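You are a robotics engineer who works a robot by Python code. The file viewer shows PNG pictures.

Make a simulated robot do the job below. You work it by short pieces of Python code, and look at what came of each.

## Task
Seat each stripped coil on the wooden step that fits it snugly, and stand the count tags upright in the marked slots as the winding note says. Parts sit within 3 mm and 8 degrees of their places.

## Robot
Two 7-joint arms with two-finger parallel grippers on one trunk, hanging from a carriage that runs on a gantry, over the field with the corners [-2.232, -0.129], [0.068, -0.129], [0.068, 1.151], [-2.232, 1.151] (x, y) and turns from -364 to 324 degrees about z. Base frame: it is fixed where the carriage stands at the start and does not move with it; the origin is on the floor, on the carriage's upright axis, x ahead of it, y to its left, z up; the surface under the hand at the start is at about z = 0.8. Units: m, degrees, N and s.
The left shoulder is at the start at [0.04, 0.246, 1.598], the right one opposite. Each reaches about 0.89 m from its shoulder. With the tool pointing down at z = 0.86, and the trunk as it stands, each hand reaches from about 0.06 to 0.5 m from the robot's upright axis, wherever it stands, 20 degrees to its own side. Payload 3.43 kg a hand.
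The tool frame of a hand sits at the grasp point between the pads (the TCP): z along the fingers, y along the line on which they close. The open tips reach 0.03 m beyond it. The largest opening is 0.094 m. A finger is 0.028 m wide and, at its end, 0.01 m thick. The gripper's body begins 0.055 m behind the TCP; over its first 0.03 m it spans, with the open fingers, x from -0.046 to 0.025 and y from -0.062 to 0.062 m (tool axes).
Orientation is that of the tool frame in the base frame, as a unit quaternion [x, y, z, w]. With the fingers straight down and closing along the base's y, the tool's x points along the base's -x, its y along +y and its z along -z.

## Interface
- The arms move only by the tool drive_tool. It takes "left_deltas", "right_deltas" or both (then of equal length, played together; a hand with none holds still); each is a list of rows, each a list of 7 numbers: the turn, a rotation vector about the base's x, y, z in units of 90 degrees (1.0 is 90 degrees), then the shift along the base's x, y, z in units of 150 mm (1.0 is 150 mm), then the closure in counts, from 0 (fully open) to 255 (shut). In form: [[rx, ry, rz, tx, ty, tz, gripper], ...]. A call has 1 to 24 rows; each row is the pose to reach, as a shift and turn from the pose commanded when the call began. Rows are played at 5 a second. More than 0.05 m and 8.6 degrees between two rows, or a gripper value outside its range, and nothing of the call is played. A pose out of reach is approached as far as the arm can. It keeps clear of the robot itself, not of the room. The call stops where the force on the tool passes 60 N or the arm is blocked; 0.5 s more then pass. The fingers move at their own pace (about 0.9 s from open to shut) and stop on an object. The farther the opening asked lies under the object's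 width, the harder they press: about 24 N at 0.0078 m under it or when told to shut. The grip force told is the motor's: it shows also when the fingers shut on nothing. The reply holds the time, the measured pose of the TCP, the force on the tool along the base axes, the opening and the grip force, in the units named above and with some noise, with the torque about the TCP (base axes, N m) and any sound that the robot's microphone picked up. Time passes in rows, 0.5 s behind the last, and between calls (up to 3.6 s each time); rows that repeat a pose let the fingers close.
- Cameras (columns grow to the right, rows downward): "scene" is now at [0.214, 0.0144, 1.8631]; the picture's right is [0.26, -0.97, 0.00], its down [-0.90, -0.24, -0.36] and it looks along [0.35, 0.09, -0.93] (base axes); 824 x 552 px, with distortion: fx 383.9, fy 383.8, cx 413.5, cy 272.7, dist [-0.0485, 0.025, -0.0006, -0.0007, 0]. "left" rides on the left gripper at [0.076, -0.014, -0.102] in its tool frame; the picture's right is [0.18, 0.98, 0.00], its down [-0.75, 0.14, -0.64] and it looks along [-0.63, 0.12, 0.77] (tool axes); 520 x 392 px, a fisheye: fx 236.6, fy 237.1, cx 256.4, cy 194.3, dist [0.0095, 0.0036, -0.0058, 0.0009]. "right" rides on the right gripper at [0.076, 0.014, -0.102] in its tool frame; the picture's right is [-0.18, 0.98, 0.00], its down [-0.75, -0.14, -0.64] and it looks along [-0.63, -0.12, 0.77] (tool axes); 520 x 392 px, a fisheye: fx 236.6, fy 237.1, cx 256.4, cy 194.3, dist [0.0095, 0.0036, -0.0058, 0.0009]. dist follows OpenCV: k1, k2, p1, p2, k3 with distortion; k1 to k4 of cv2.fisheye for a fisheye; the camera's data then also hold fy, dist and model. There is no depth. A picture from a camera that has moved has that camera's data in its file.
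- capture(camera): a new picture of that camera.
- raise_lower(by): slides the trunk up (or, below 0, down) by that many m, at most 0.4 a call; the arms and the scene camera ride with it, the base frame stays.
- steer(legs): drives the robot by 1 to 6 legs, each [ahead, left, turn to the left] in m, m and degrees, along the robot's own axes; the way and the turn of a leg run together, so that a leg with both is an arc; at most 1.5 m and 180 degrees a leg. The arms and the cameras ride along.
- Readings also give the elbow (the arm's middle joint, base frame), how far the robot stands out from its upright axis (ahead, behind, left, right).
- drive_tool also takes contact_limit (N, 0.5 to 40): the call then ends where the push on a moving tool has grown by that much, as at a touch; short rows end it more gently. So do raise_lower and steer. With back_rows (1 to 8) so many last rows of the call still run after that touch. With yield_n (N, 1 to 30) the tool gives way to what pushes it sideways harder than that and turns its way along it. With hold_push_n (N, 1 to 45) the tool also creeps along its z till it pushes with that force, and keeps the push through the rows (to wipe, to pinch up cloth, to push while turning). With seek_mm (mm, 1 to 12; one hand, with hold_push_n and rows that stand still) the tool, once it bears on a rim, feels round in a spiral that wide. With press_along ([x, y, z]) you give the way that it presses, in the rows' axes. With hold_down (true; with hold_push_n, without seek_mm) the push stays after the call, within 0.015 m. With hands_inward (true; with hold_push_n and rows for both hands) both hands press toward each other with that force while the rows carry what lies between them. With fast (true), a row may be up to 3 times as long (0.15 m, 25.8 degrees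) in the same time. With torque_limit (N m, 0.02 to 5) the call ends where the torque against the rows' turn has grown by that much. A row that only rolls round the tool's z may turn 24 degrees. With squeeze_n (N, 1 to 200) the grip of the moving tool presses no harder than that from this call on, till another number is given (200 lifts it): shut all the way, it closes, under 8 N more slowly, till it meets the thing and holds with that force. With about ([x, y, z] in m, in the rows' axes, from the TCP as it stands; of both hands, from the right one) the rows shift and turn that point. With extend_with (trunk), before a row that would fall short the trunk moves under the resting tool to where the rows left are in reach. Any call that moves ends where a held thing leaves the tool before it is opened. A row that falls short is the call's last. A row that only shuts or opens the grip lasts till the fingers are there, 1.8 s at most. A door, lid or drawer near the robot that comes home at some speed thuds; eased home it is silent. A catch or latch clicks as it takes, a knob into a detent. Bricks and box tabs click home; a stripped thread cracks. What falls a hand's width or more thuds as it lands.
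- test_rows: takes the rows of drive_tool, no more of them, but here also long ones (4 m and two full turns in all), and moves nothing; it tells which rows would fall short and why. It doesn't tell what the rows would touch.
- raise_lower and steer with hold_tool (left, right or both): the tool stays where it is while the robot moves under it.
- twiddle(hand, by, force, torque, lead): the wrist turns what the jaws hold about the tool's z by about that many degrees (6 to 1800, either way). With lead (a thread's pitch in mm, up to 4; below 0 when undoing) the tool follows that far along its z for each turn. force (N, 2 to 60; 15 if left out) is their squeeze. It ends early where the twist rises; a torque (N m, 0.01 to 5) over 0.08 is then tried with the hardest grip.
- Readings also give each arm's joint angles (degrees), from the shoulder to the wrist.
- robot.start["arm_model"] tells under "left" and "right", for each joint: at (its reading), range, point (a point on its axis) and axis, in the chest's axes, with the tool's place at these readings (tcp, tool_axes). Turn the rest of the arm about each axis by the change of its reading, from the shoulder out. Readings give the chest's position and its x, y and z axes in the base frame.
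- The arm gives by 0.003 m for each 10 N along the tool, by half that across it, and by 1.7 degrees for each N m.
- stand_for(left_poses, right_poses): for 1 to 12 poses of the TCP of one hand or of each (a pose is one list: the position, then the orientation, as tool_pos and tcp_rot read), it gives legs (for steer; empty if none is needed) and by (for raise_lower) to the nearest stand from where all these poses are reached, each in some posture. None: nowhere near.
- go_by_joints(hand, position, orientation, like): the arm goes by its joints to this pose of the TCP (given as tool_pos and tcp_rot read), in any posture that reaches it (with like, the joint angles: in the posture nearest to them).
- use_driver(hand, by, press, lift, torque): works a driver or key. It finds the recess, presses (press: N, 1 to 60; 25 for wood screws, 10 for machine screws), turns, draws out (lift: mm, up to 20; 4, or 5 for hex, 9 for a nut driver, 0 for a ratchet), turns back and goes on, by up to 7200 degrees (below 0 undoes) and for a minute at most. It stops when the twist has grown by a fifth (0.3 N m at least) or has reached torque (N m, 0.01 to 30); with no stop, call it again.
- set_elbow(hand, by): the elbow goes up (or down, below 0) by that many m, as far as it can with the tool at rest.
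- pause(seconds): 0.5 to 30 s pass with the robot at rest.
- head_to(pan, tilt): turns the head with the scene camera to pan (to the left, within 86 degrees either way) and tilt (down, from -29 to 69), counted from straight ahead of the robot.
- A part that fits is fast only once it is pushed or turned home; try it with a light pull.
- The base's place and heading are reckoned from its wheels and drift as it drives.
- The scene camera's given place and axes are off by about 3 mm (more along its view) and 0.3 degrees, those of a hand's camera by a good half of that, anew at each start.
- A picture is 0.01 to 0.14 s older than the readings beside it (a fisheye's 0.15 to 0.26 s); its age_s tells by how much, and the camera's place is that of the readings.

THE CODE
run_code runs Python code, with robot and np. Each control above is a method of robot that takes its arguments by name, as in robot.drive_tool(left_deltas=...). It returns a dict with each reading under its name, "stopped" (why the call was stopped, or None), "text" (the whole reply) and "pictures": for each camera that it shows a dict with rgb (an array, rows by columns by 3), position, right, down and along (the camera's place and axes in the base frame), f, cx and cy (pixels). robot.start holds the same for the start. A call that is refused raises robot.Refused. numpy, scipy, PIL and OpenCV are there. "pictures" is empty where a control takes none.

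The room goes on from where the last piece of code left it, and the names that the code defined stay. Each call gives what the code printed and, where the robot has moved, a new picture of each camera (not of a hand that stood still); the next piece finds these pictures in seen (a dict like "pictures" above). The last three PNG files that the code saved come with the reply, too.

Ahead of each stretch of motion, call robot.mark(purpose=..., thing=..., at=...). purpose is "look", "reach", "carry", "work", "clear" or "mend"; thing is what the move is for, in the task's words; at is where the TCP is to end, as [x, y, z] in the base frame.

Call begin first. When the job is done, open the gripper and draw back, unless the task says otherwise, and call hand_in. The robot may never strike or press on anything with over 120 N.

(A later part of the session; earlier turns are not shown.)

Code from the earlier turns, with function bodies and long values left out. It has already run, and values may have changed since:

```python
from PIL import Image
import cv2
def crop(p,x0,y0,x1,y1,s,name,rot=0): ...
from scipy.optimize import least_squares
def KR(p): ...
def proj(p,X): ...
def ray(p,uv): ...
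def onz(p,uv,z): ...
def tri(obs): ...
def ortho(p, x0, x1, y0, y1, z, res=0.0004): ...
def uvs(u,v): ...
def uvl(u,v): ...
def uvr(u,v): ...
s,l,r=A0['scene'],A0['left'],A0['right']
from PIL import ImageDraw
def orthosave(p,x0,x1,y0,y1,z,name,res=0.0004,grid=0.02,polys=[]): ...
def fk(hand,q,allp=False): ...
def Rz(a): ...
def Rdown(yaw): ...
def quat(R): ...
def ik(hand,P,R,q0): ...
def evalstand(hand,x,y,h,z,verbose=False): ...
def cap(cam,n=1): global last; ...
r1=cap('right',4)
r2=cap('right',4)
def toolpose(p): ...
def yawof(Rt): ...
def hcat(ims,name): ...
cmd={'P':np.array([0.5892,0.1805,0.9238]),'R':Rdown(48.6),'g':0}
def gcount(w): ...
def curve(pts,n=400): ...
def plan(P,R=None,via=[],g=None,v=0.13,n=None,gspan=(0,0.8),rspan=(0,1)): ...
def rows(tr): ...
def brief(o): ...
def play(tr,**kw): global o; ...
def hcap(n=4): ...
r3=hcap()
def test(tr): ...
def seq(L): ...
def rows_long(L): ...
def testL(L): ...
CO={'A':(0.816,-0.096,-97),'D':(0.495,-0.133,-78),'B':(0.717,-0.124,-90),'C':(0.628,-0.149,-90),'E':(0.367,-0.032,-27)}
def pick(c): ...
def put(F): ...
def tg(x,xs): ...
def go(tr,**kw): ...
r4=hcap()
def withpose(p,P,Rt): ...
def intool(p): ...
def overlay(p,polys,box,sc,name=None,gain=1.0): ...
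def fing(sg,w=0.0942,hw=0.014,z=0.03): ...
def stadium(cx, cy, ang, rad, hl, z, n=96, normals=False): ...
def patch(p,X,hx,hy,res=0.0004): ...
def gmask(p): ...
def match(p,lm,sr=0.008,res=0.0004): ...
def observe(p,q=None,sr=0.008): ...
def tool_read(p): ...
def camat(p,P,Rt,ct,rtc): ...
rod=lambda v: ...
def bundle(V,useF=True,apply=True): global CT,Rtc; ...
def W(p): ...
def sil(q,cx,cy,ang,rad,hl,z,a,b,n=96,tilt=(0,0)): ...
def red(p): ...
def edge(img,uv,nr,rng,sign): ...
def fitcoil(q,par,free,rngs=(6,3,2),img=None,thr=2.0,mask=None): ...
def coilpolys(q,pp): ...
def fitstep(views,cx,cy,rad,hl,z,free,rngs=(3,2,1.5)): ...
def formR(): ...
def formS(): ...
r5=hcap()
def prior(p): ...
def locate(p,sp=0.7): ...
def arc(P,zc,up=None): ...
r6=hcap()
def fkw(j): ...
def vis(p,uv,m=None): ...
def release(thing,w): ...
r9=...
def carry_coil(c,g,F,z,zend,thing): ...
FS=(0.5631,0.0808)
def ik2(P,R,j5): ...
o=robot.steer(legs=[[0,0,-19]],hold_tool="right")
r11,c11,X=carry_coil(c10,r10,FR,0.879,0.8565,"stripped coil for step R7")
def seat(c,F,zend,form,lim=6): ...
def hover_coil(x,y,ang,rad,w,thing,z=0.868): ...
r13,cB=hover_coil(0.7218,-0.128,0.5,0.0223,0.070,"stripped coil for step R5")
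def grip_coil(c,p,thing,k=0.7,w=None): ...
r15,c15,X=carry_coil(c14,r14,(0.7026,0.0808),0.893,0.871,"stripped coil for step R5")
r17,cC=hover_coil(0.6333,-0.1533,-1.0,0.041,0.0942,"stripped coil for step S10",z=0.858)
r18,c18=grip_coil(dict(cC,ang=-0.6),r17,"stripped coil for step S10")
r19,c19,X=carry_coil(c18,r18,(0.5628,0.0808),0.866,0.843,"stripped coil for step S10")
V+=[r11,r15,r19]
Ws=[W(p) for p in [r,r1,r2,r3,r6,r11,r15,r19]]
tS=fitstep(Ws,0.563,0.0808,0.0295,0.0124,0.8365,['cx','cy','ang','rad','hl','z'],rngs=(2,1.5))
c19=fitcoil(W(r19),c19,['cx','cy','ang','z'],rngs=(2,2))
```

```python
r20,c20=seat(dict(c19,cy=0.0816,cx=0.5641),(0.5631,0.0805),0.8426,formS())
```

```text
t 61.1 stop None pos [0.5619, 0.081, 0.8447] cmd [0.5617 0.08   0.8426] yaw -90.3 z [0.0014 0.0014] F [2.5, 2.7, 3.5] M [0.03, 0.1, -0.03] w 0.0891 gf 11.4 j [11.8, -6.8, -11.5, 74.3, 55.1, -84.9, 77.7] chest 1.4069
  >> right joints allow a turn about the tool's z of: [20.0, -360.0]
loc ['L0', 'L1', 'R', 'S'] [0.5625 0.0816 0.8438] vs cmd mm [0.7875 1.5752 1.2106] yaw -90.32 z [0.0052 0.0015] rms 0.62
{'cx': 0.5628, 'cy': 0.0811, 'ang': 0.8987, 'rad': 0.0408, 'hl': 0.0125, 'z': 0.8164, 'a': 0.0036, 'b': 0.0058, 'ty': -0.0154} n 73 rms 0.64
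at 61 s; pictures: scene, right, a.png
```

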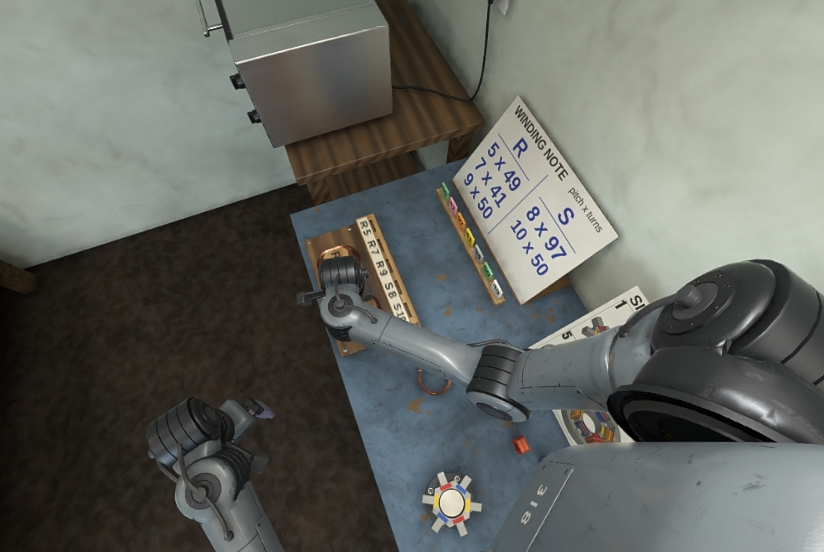

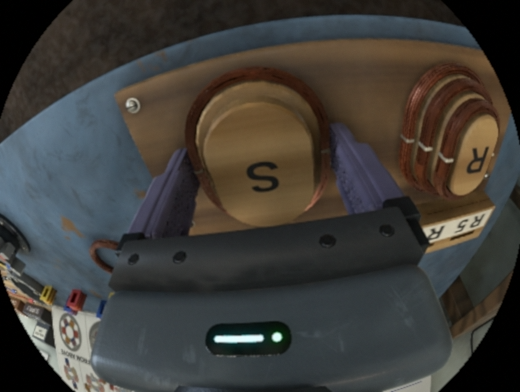

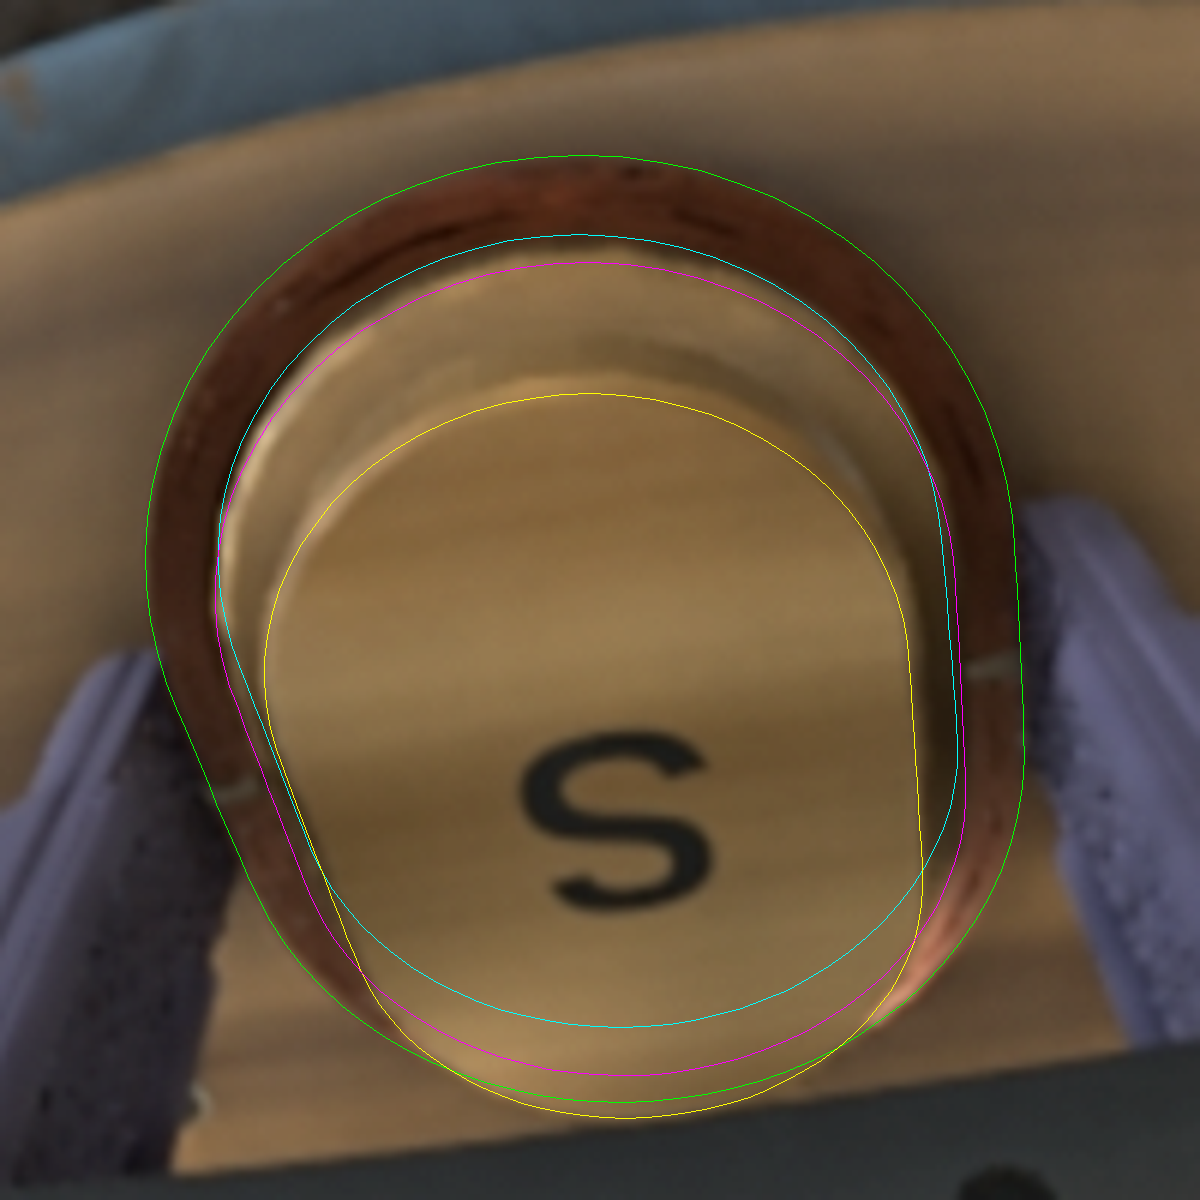

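```python
CO['E']=(0.371,-0.0365,-26.5)
t=testL(put(FS)[2:]+pick('E')+put(FS)); print(t)
P=[0.371,-0.0365,0.866]
t2=test(plan(P,Rdown(-26.5),via=arc(P,0.903),v=0.13)); print(t2)
if 'every row' in t and 'every row' in t2:
    robot.mark(purpose="clear",thing="stripped coil for step S10",at=[0.5625,0.0806,0.8434])
    play([(cmd['P']+[0.0008,0.0006,0.0008],cmd['R'],0),(cmd['P']+[0.0008,0.0006,0.0008],cmd['R'],0)])
    assert o['right_width']>0.0935
    r21,cE=hover_coil(0.371,-0.0365,63.5,0.0336,0.0942,"stripped coil for step S8",z=0.866)
```

```text
every row is in reach
every row is in reach
t 62.0 stop None pos [0.5607, 0.0816, 0.8422] cmd [0.5625 0.0806 0.8434] yaw -90.3 z [0.0014 0.0014] F [-0.9, -0.8, -0.5] M [0.01, 0.01, 0.0] w 0.0941 gf 0.1 j [11.9, -7.0, -11.1, 74.0, 54.8, -84.6, 77.7] chest 1.4068
  >> right joints allow a turn about the tool's z of: [20.0, -360.0]
t 65.1 stop None pos [0.3713, -0.0384, 0.8661] cmd [ 0.371  -0.0365  0.866 ] yaw -26.5 z [-0.0009 -0.0039] F [-0.2, 0.0, -1.0] M [0.0, 0.01, -0.02] w 0.0941 gf 0.1 j [-25.4, 11.8, -25.1, 116.8, 46.4, -88.7, 37.5] chest 1.4068
  >> right joints allow a turn about the tool's z of: [160.0, -300.0]
loc [] [ 0.3718 -0.0379  0.8662] vs cmd mm [ 0.7874 -1.4382  0.2428] yaw -26.52 z [ 0.0011 -0.0035] rms 0.00
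{'cx': 0.3719, 'cy': -0.0372, 'ang': 63.3957, 'rad': 0.0341, 'hl': 0.0125, 'z': 0.805, 'a': 0.0036, 'b': 0.0058} n 192 rms 0.37
at 65 s; pictures: scene, right, a.png
```

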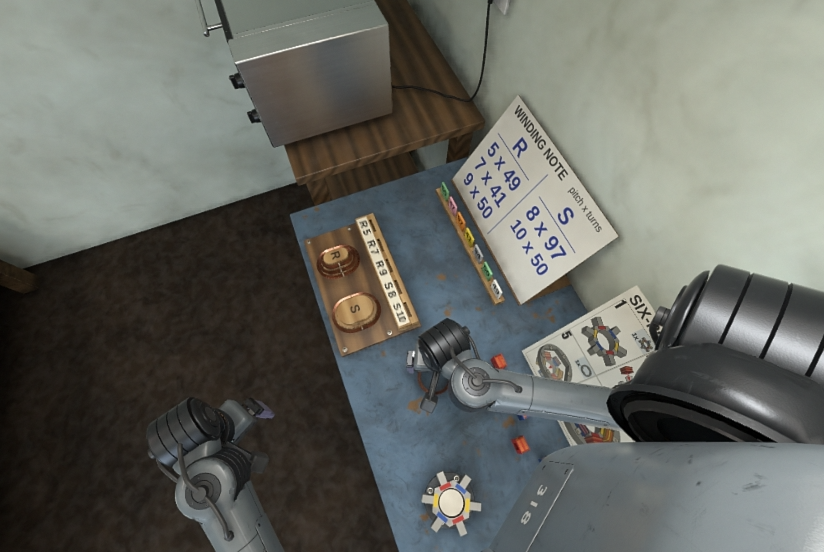

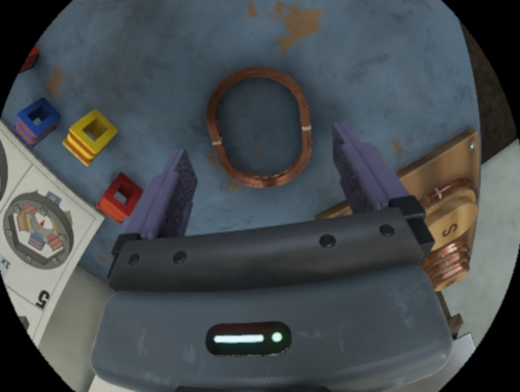

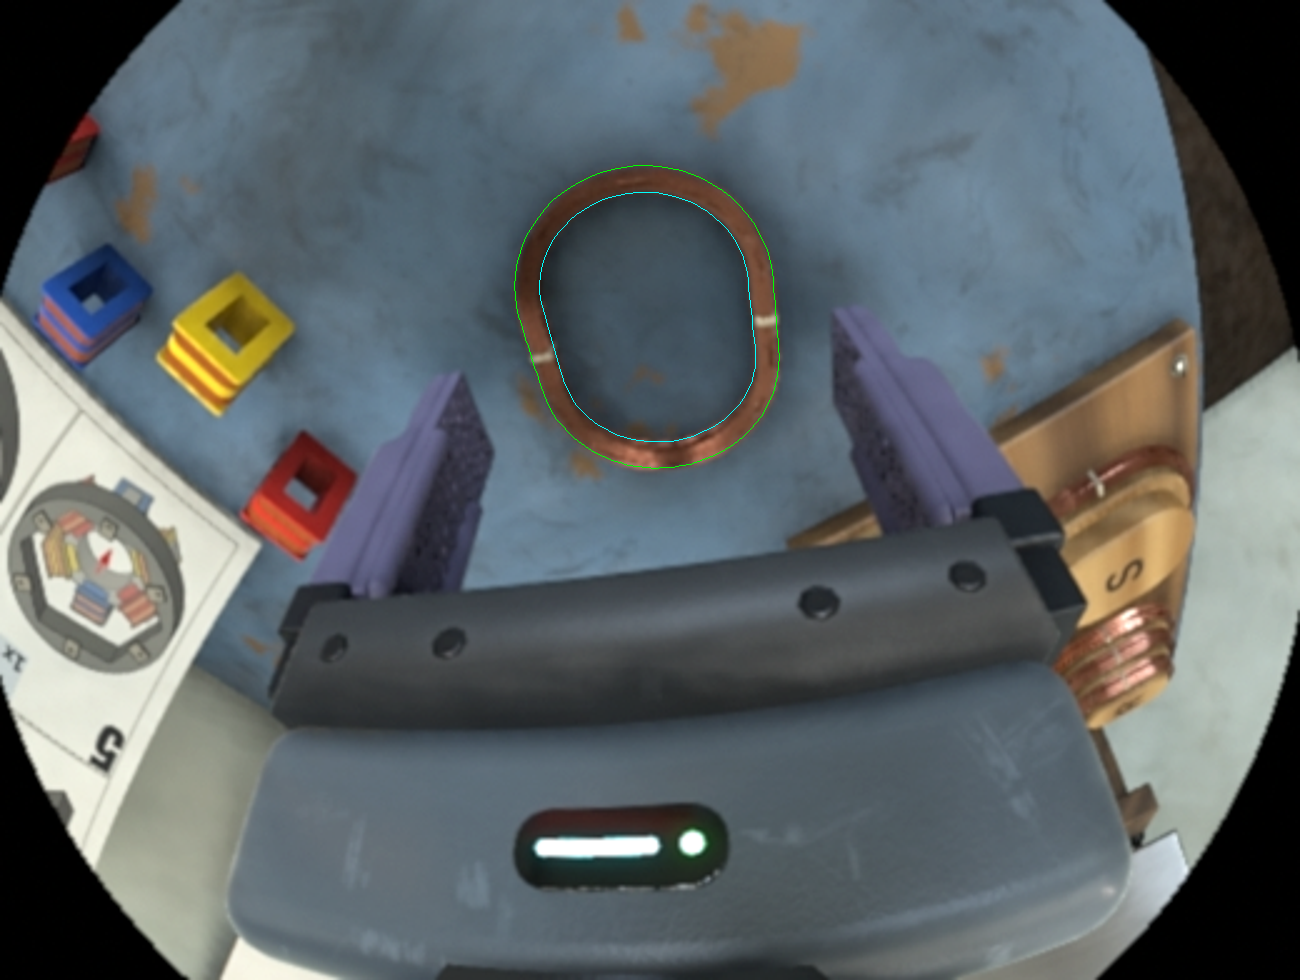

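```python
s21=cap('scene',4)
r22,c22=grip_coil(cE,r21,"stripped coil for step S8",w=0.086)
r23,c23,X=carry_coil(c22,r22,(0.5624,0.0808),0.879,0.857,"stripped coil for step S8")
overlay(W(r23),coilpolys(W(r23),c23)+formS(),(160,40,360,240),6,'a.png',1.3)
```

```text
t 67.5 stop None pos [0.3723, -0.0364, 0.8316] cmd [ 0.3713 -0.0362  0.8326] yaw -26.5 z [-0.0009 -0.0039] F [0.2, -0.7, 1.0] M [0.0, 0.01, -0.01] w 0.0752 gf 11.8 j [-26.5, 3.9, -19.1, 110.7, 43.0, -82.4, 32.4] chest 1.4068
  >> right joints allow a turn about the tool's z of: [70.0, -360.0]
loc ['S'] [ 0.3721 -0.0367  0.8315] vs cmd mm [ 0.7356 -0.5096 -1.1085] yaw -26.49 z [-0.0006 -0.002 ] rms 0.58
{'cx': 0.3706, 'cy': -0.0359, 'ang': 63.7605, 'rad': 0.0341, 'hl': 0.0125, 'z': 0.8032, 'a': 0.0036, 'b': 0.0058} n 159 rms 0.46
coil in tool [0.0017 0.0001 0.0283]
t 70.9 stop None pos [0.5628, 0.0784, 0.8787] cmd [0.5623 0.0783 0.879 ] yaw -90.1 z [ 0.0057 -0.0028] F [0.8, -0.5, -1.1] M [0.03, 0.04, 0.01] w 0.075 gf 11.6 j [12.8, -0.6, -19.9, 79.8, 60.8, -93.9, 78.7] chest 1.4068
  >> right joints allow a turn about the tool's z of: [110.0, -360.0]
loc ['L0', 'L1', 'R', 'S', 'sc0'] [0.5626 0.0796 0.8772] vs cmd mm [ 0.3586  1.2889 -1.8158] yaw -90.12 z [ 0.0044 -0.0034] rms 0.82
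pred coil [0.5629 0.0812 0.8489]
{'cx': 0.5628, 'cy': 0.0816, 'ang': -0.3951, 'rad': 0.0341, 'hl': 0.0125, 'z': 0.8506, 'a': 0.0036, 'b': 0.0058} n 99 rms 0.75
at 71 s; pictures: scene, right, a.png
```

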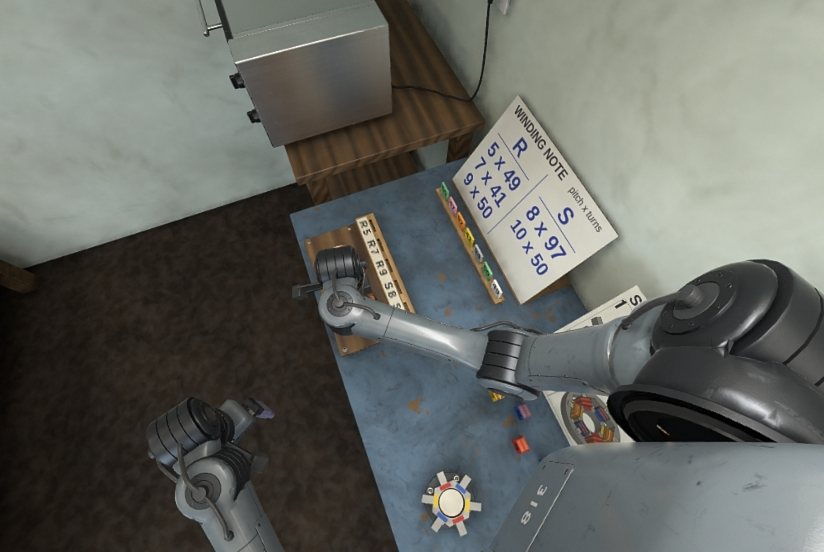

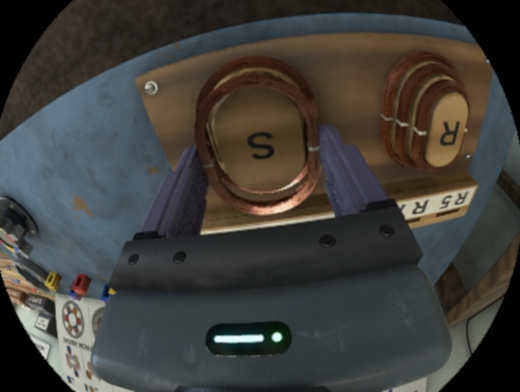

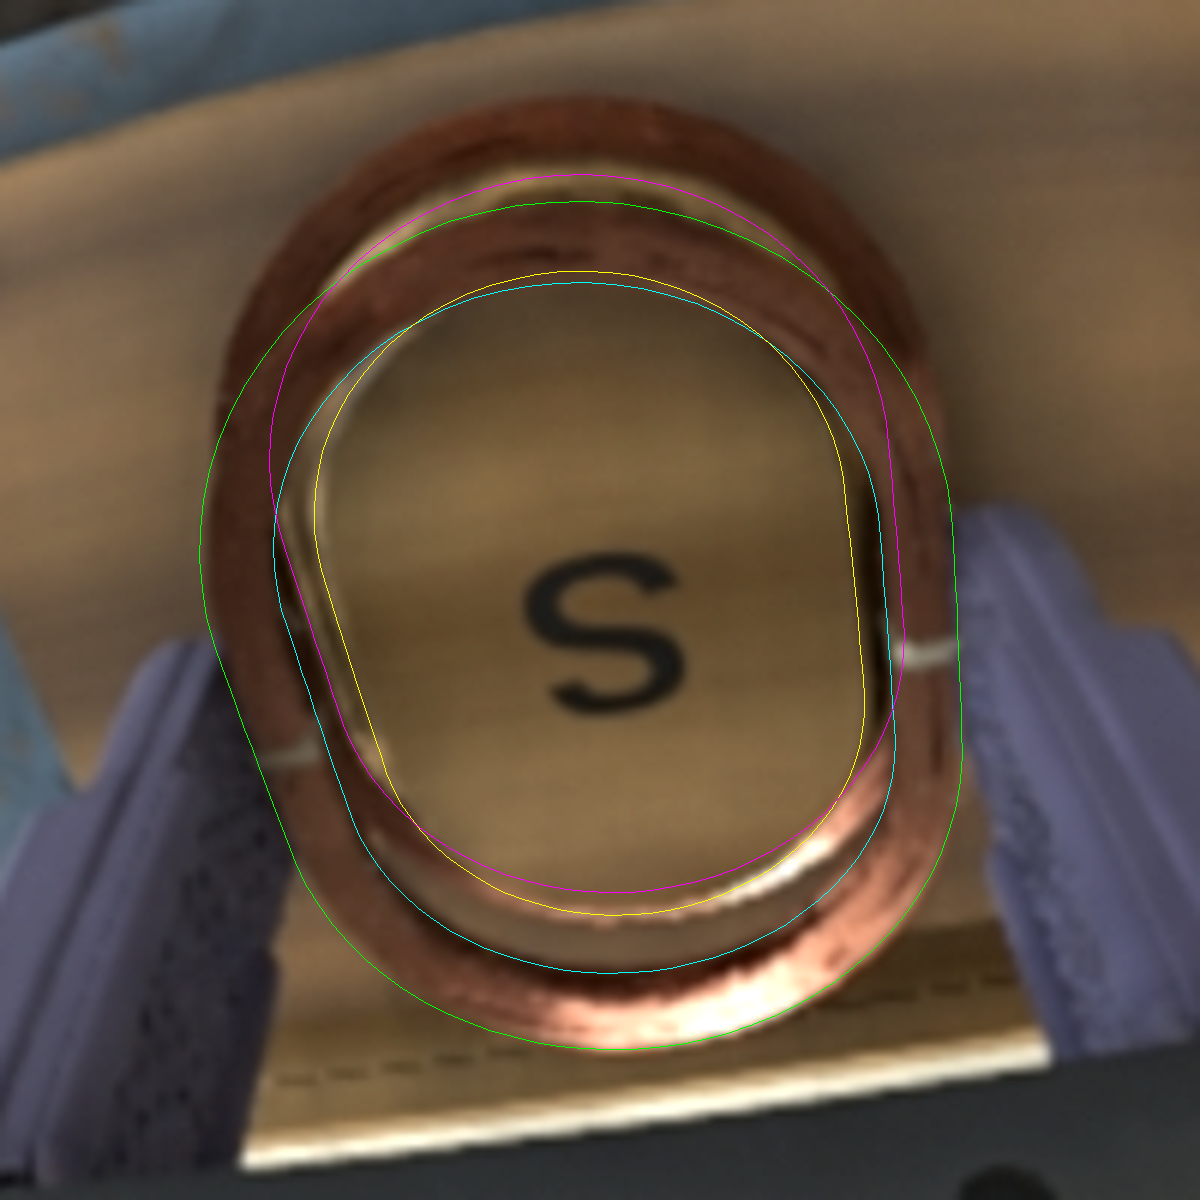

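```python
r24,c24=seat(dict(c23,cy=0.0813),(0.5632,0.0811),0.8570,formS())
def orthoY(p,x0,x1,z0,z1,y,res=0.0003,grid=0.01,gain=1.0):
    xs=np.arange(x1,x0,-res); zs=np.arange(z1,z0,-res); Z,X=np.meshgrid(zs,xs,indexing='ij')
    uv=proj(p,np.stack([X,np.full_like(X,y),Z],-1)).astype(np.float32)
    im=Image.fromarray(np.clip(cv2.remap(p['rgb'],uv[...,0],uv[...,1],cv2.INTER_CUBIC)*float(gain),0,255).astype(np.uint8)); d=ImageDraw.Draw(im)
    for x in np.arange(np.ceil(x0/grid)*grid,x1,grid):
        u=(x1-x)/res; d.text((u-10,1),'%.2f'%x,fill='red')
        for z in np.arange(np.ceil(z0/grid)*grid,z1,grid):
            v=(z1-z)/res; d.line([(u-2,v),(u+2,v)],fill='red'); d.line([(u,v-2),(u,v+2)],fill='red'); d.text((1,v-5),'%.2f'%z,fill='red')
    return im
def vcat(ims,name):
    H=sum(i.height for i in ims);Wd=max(i.width for i in ims); im=Image.new('RGB',(Wd,H));y=0
    for i in ims: im.paste(i,(0,y)); y+=i.height
    im.save(name)
vcat([orthoY(p,0.44,0.83,0.785,0.865,-0.2435) for p in [l,W(r9),W(r13),W(r17),W(r5)]],'b.png')
orthosave(W(r),0.44,0.83,-0.28,-0.21,0.85,None,res=0.0003,grid=0.01).rotate(90,expand=True).save('c.png')
```

```text
t 72.4 stop None pos [0.5616, 0.0797, 0.8572] cmd [0.5627 0.0781 0.857 ] yaw -90.0 z [ 0.0028 -0.0028] F [-1.1, -1.4, 1.8] M [0.0, 0.15, 0.04] w 0.075 gf 11.4 j [12.2, -4.3, -14.9, 76.5, 58.2, -88.7, 77.1] chest 1.4069
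  >> right joints allow a turn about the tool's z of: [40.0, -360.0]
loc ['L0', 'L1', 'R', 'S', 'sc0'] [0.5627 0.0789 0.8579] vs cmd mm [0.0249 0.7718 0.9116] yaw -90.14 z [ 0.0017 -0.0026] rms 0.39
{'cx': 0.563, 'cy': 0.0809, 'ang': 1.437, 'rad': 0.0341, 'hl': 0.0125, 'z': 0.8301, 'a': 0.0036, 'b': 0.0058, 'ty': -0.016} n 70 rms 0.73
at 72 s; pictures: scene, right, a.png, b.png, c.png
```

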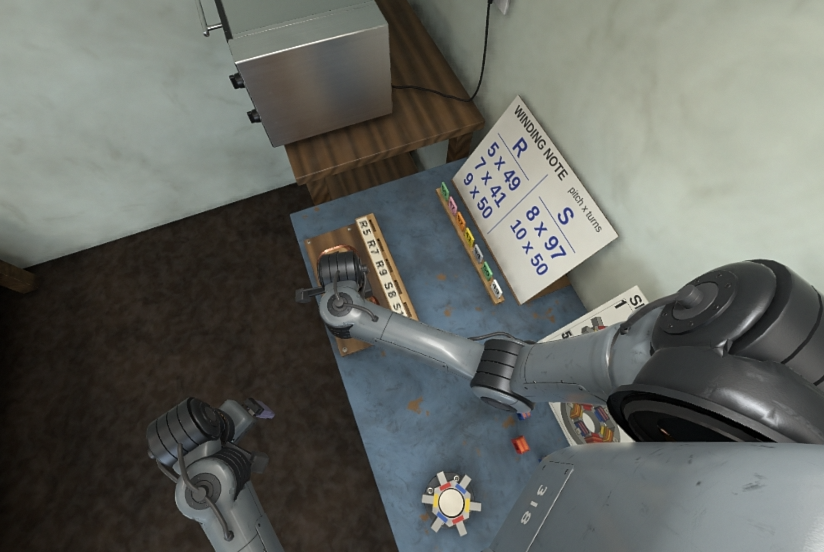

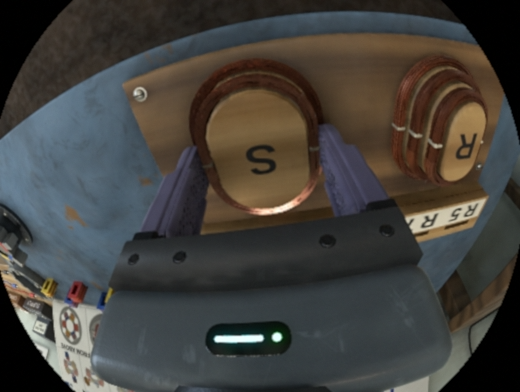

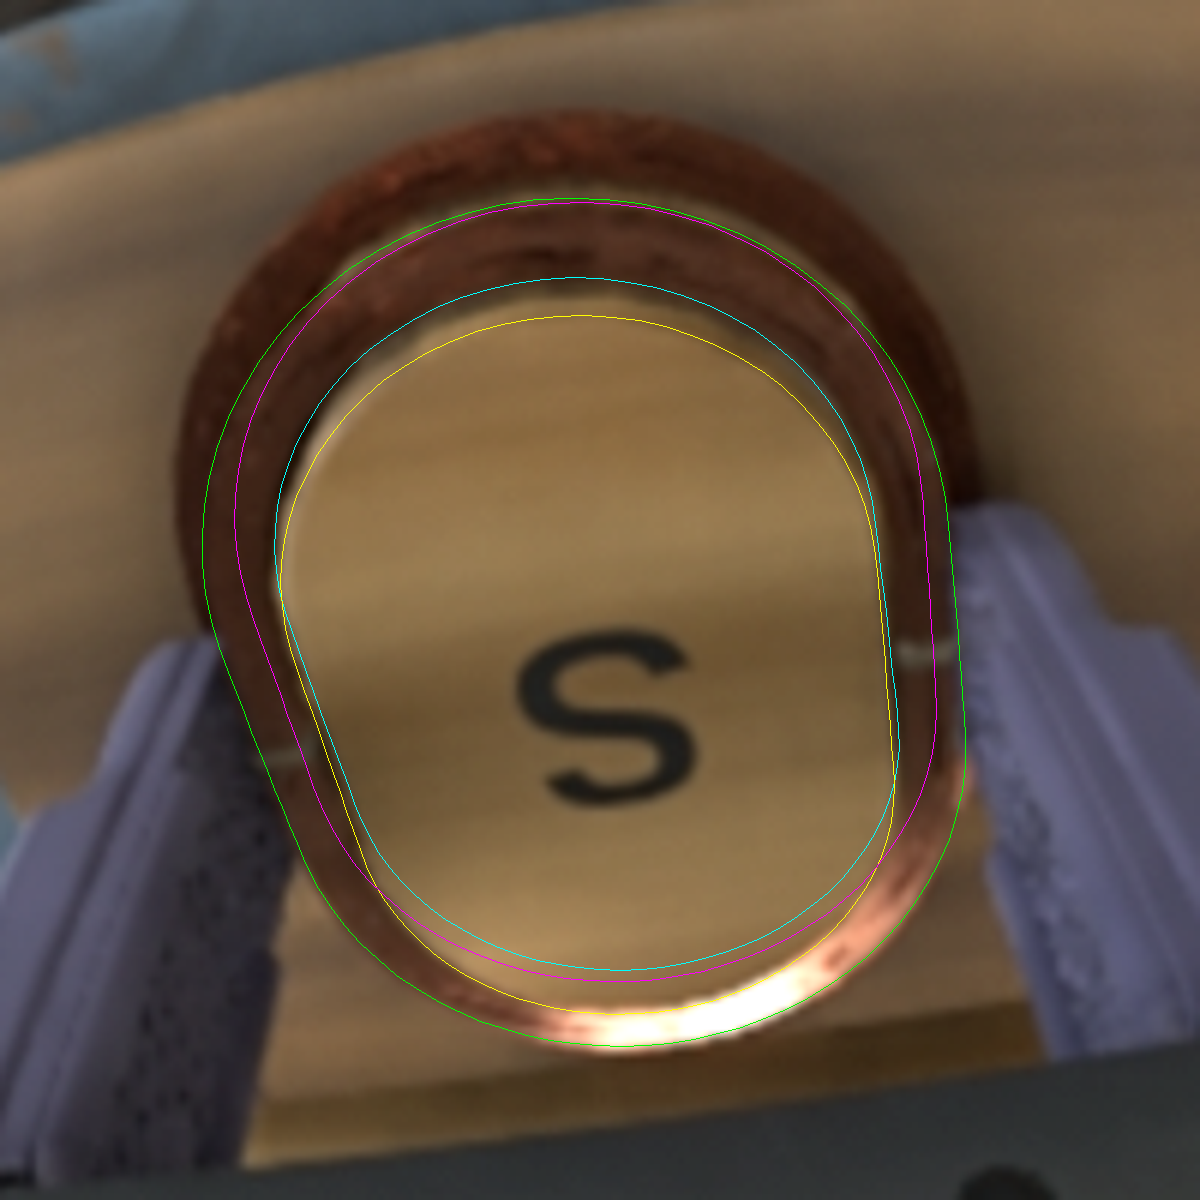

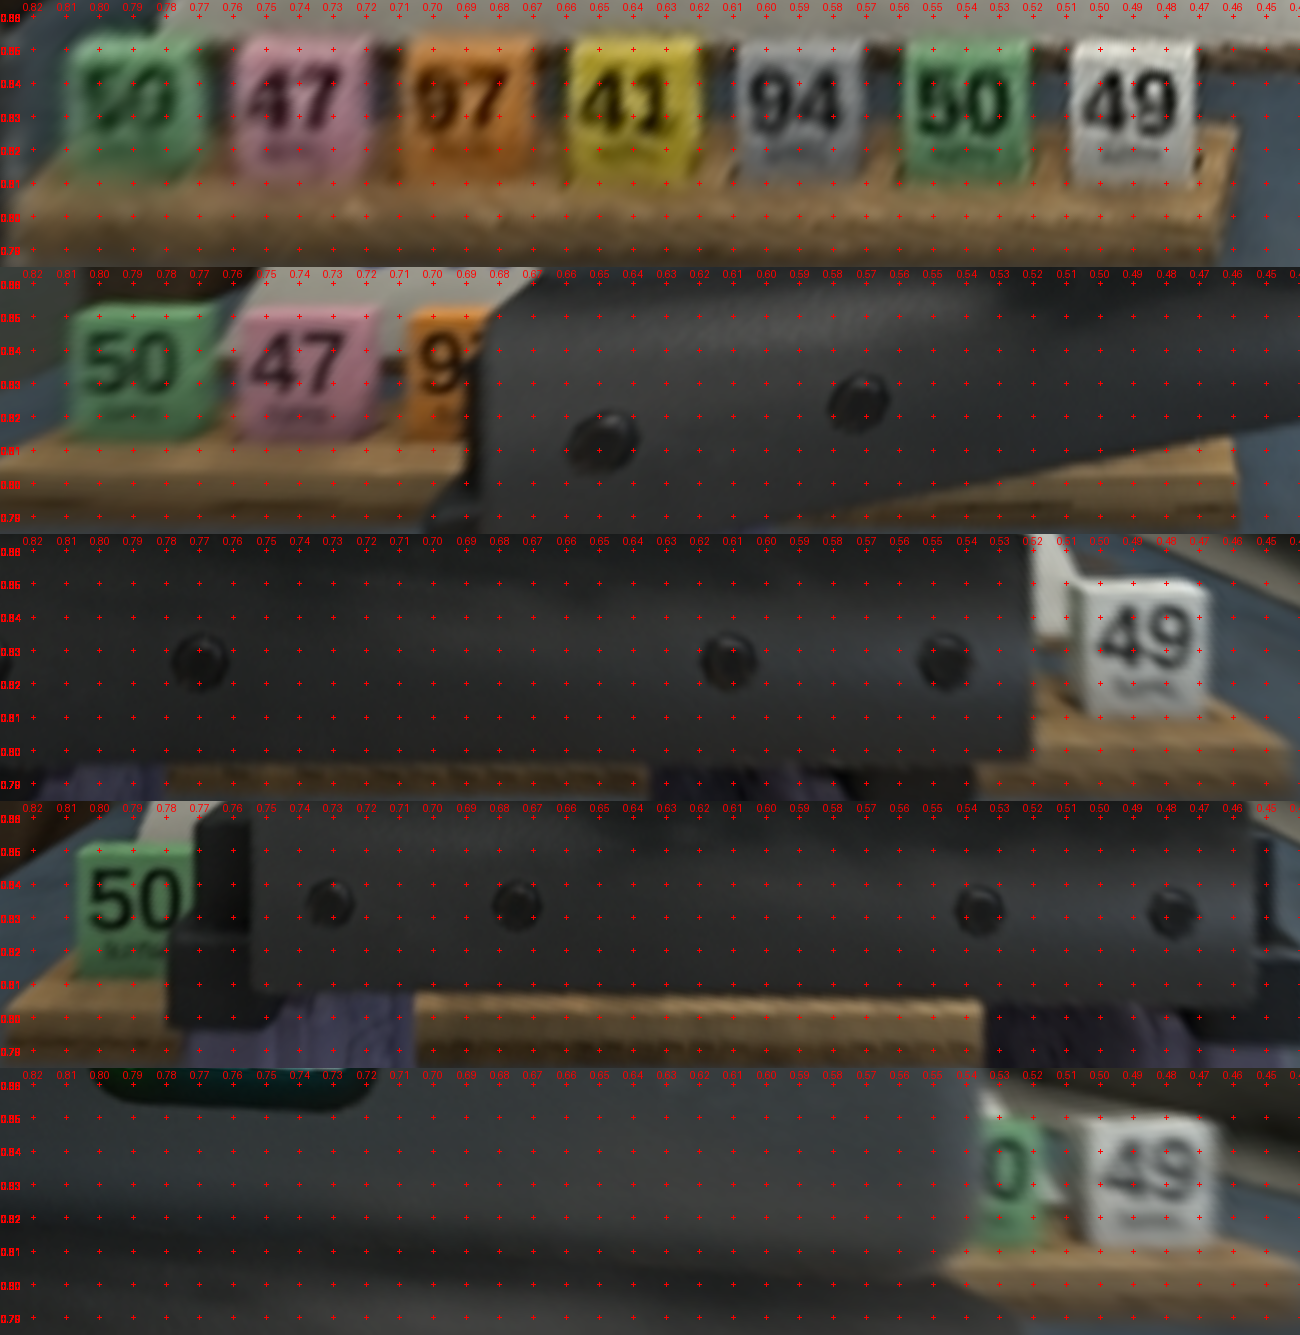

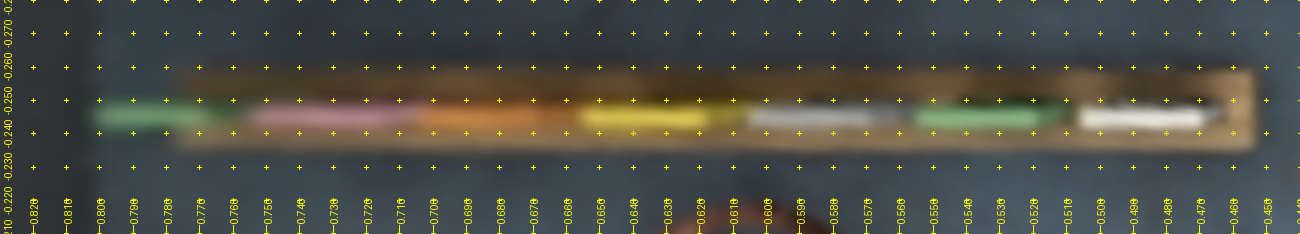

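```python
def rectpts(cx,cy,L,Wd,z):
    P=[];N=[]
    for t in np.linspace(-0.42,0.42,12):
        for sg in (1,-1): P.append([cx+t*L,cy+sg*Wd/2,z]); N.append([0,sg,0])
    for t in np.linspace(-0.15,0.15,4):
        for sg in (1,-1): P.append([cx+sg*L/2,cy+t*Wd,z]); N.append([sg,0,0])
    return np.array(P),np.array(N,float)
def rect(cx,cy,L,Wd,z): return np.array([[cx+a*L/2,cy+b*Wd/2,z] for a,b in [(1,1),(1,-1),(-1,-1),(-1,1),(1,1)]])
def fitslot(views,par,free,rngs=(3,2)):
    par=dict(par)
    for rng in rngs:
        E=[]
        for q in views:
            P,N=rectpts(**par); A=proj(q,P); T=proj(q,P+1e-4*np.cross(N,[0,0,1]))-A; nr=np.c_[T[:,1],-T[:,0]]; nr/=np.linalg.norm(nr,axis=1,keepdims=True); nr*=np.sign(((proj(q,P+1e-4*N)-A)*nr).sum(1))[:,None]
            e,g=edge(q['rgb'][...,0].astype(float),A,nr,rng,1); E.append((e,nr,(g>5)&vis(q,e)))
        def f(x):
            pp=dict(par); pp.update({k:par[k]+x[i]*1e-3 for i,k in enumerate(free)})
            return np.concatenate([(((proj(q,rectpts(**pp)[0])-e)*nr).sum(1))[ok] for q,(e,nr,ok) in zip(views,E)]+[x*0.01])
        so=least_squares(f,np.zeros(len(free)),loss='soft_l1',f_scale=0.4); par.update({k:par[k]+so.x[i]*1e-3 for i,k in enumerate(free)})
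    print({k:round(float(v),4) for k,v in par.items()},'n',len(so.fun),'rms %.2f'%np.sqrt(np.mean(so.fun**2))); return par
for i in [4,3,2]:
    fitslot([W(r4),W(r5),W(r3)],dict(cx=0.5175+0.06*i,cy=-0.0295,L=0.038,Wd=0.0065,z=0.835),['cx','cy','L','Wd','z'],rngs=(1.5,1.5))
    fitslot([W(r4),W(r5)],dict(cx=0.5175+0.06*i,cy=-0.0295,L=0.038,Wd=0.0065,z=0.835),['cx','cy','L','Wd'],rngs=(2,1.5))
for i in [1,0]: fitslot([W(r)],dict(cx=0.5175+0.06*i,cy=-0.0295,L=0.038,Wd=0.0065,z=0.835),['cx','cy','L','Wd'],rngs=(1.2,1.2))
TG=[(0.4875,0.7575),(0.6375,0.6975),(0.7875,0.6375),(0.6875,0.5775),(0.5375,0.5175)]
def tg(x,xs,a): return [(x,-0.245,0.90,a),(x,-0.245,0.863,a),(xs,-0.029,0.91,a),(xs,-0.029,0.875,a)]
for a in [0,-180]:
    print(a,testL(put(FS)[2:]+sum([tg(x,xs,a) for x,xs in TG],[])))
    print(a,testL(put(FS)[2:]+sum([tg(x,xs,a) for x,xs in [TG[i] for i in (2,1,0,3,4)]],[])))
overlay(W(r5),[rect(0.5175+0.06*i,-0.0295,0.038,0.0065,0.835) for i in (3,4)],(0,0,220,190),6,'a.png',1.5)
```

```text
{'cx': 0.7582, 'cy': -0.0305, 'L': 0.037, 'Wd': 0.0062, 'z': 0.8347} n 39 rms 0.16
{'cx': 0.7613, 'cy': -0.0308, 'L': 0.0424, 'Wd': 0.0067, 'z': 0.835} n 58 rms 0.32
{'cx': 0.6984, 'cy': -0.0307, 'L': 0.0374, 'Wd': 0.0063, 'z': 0.8345} n 101 rms 0.23
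{'cx': 0.699, 'cy': -0.0306, 'L': 0.0373, 'Wd': 0.0064, 'z': 0.835} n 68 rms 0.27
{'cx': 0.6384, 'cy': -0.0305, 'L': 0.0375, 'Wd': 0.006, 'z': 0.8347} n 101 rms 0.26
{'cx': 0.6392, 'cy': -0.0304, 'L': 0.0366, 'Wd': 0.006, 'z': 0.835} n 68 rms 0.26
{'cx': 0.5783, 'cy': -0.0296, 'L': 0.0373, 'Wd': 0.0063, 'z': 0.835} n 36 rms 0.22
{'cx': 0.5178, 'cy': -0.0298, 'L': 0.0357, 'Wd': 0.0058, 'z': 0.835} n 35 rms 0.08
0 every row is in reach
0 every row is in reach
-180 every row is in reach
-180 every row is in reach
at 72 s; pictures: scene, a.png
```

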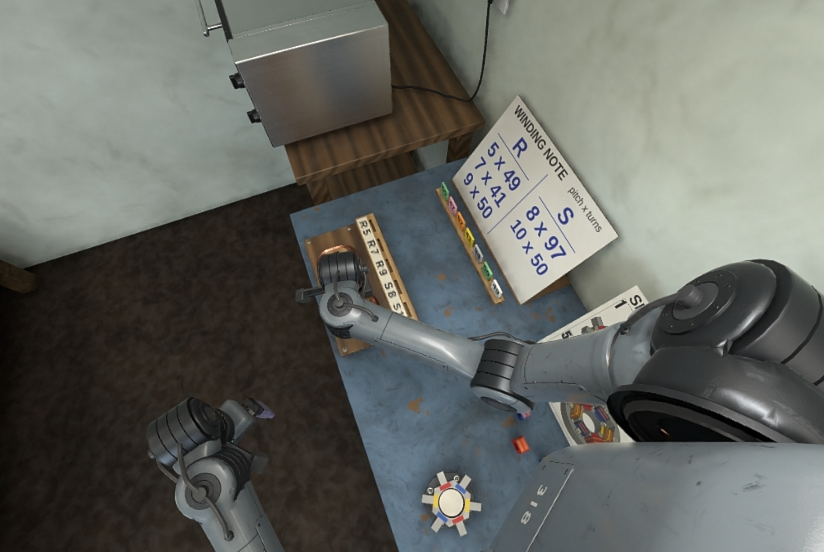

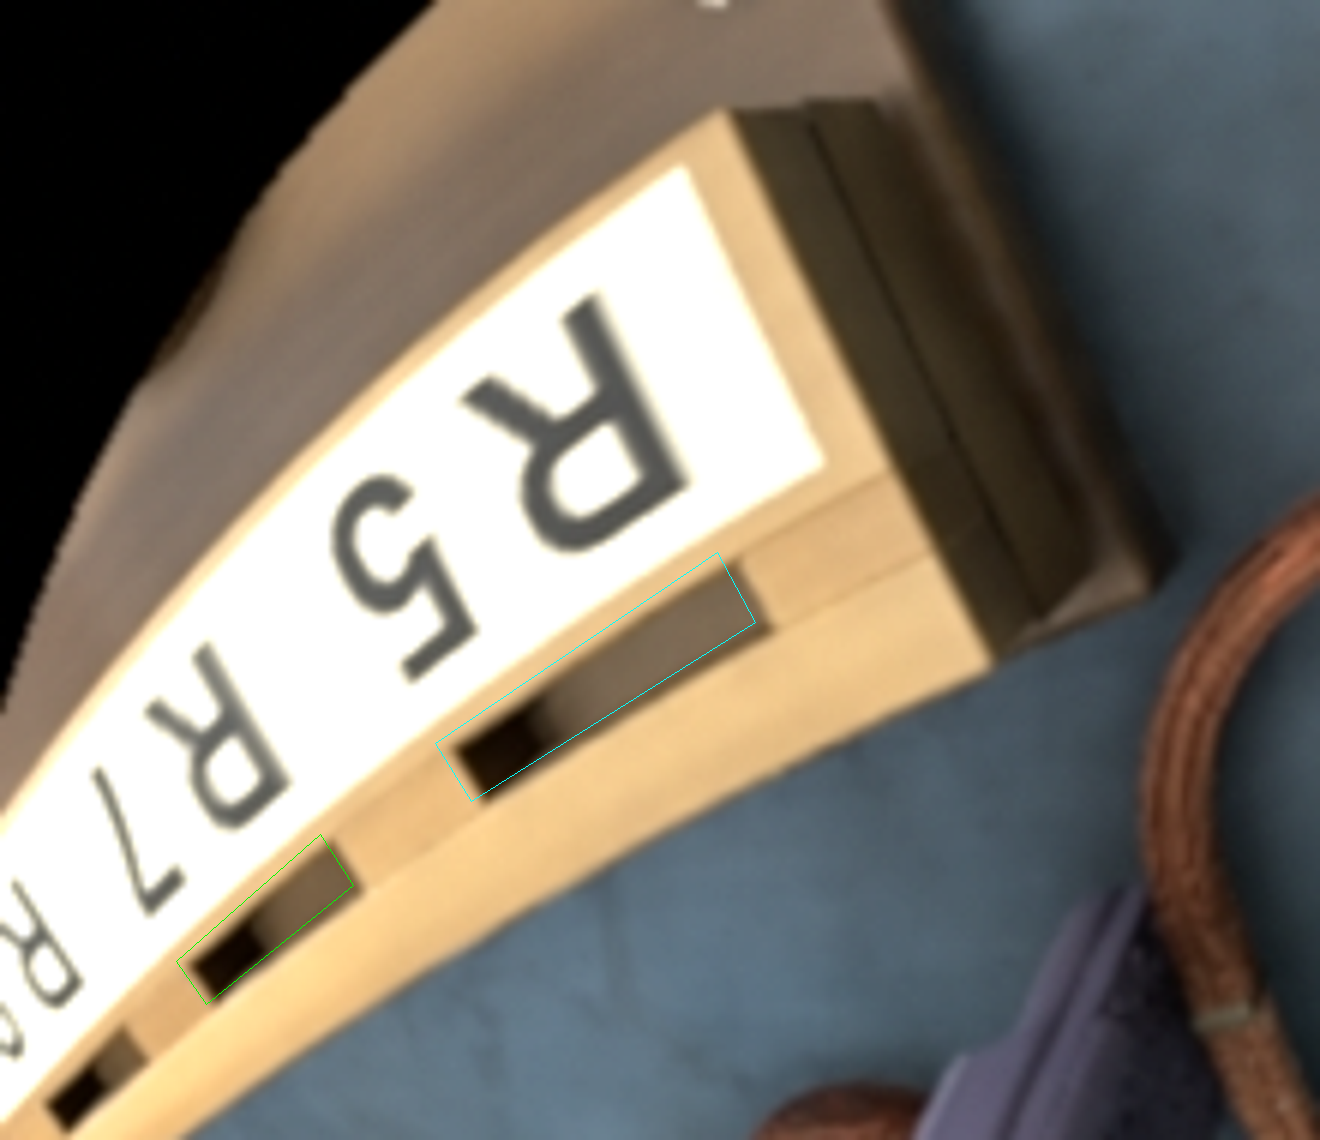

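```python
def hover_tag(x,thing,y=-0.245,z=0.889,w=0.03,zc=0.912,g0=0.3):
    P=[x,y,z]
    tr=plan(P,Rdown(0),via=arc(P,zc),v=0.13,g=gcount(w),gspan=(g0,0.8),rspan=(0.12,1))
    robot.mark(purpose="reach",thing=thing,at=[x,y,0.863])
    go(tr); q=hcap(); locate(q); return q
P=[0.4878,-0.245,0.889]
t=test(plan(P,Rdown(0),via=arc(P,0.905),v=0.13,rspan=(0.12,1))); print(t)
if 'every row' in t:
    release("stripped coil for step S8",0.087)
    t1=hover_tag(0.4878,"count tag 49",zc=0.905)
    crop(t1,0,0,520,392,2.5,'a.png')
    overlay(W(t1),[rect(0.4878+0.05*i,-0.245,0.036,0.005,0.849) for i in range(1)]+[rect(0.4878,-0.245,0.036,0.005,0.812)],(205,70,305,210),9,'b.png',1.3)
```

```text
every row is in reach
t 73.2 stop None pos [0.563, 0.078, 0.8574] cmd [0.5627 0.0781 0.857 ] yaw -90.0 z [ 0.0028 -0.0028] F [0.3, 0.3, -0.3] M [-0.01, -0.01, -0.02] w 0.0869 gf 0.1 j [12.1, -4.4, -14.5, 76.4, 58.0, -88.5, 76.9] chest 1.4068
  >> right_mean force: [-0.25, -0.27, 0.87]
  >> right joints allow a turn about the tool's z of: [40.0, -360.0]
t 77.8 stop None pos [0.4859, -0.2434, 0.8886] cmd [ 0.4878 -0.245   0.889 ] yaw -0.1 z [0.    0.004] F [0.4, 0.5, 0.5] M [-0.04, 0.03, 0.01] w 0.0296 gf 0.0 j [-17.6, -7.3, 30.4, 113.9, 31.1, -95.9, -32.3] chest 1.4068
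  >> right joints allow a turn about the tool's z of: [230.0, -80.0]
loc ['L4', 'L5', 'L6', 'L7', 'L8', 'L9', 'R'] [ 0.4872 -0.2463  0.8893] vs cmd mm [-0.5714 -1.277   0.2968] yaw -0.40 z [0.0006 0.0044] rms 0.98
at 78 s; pictures: scene, right, a.png, b.png
```

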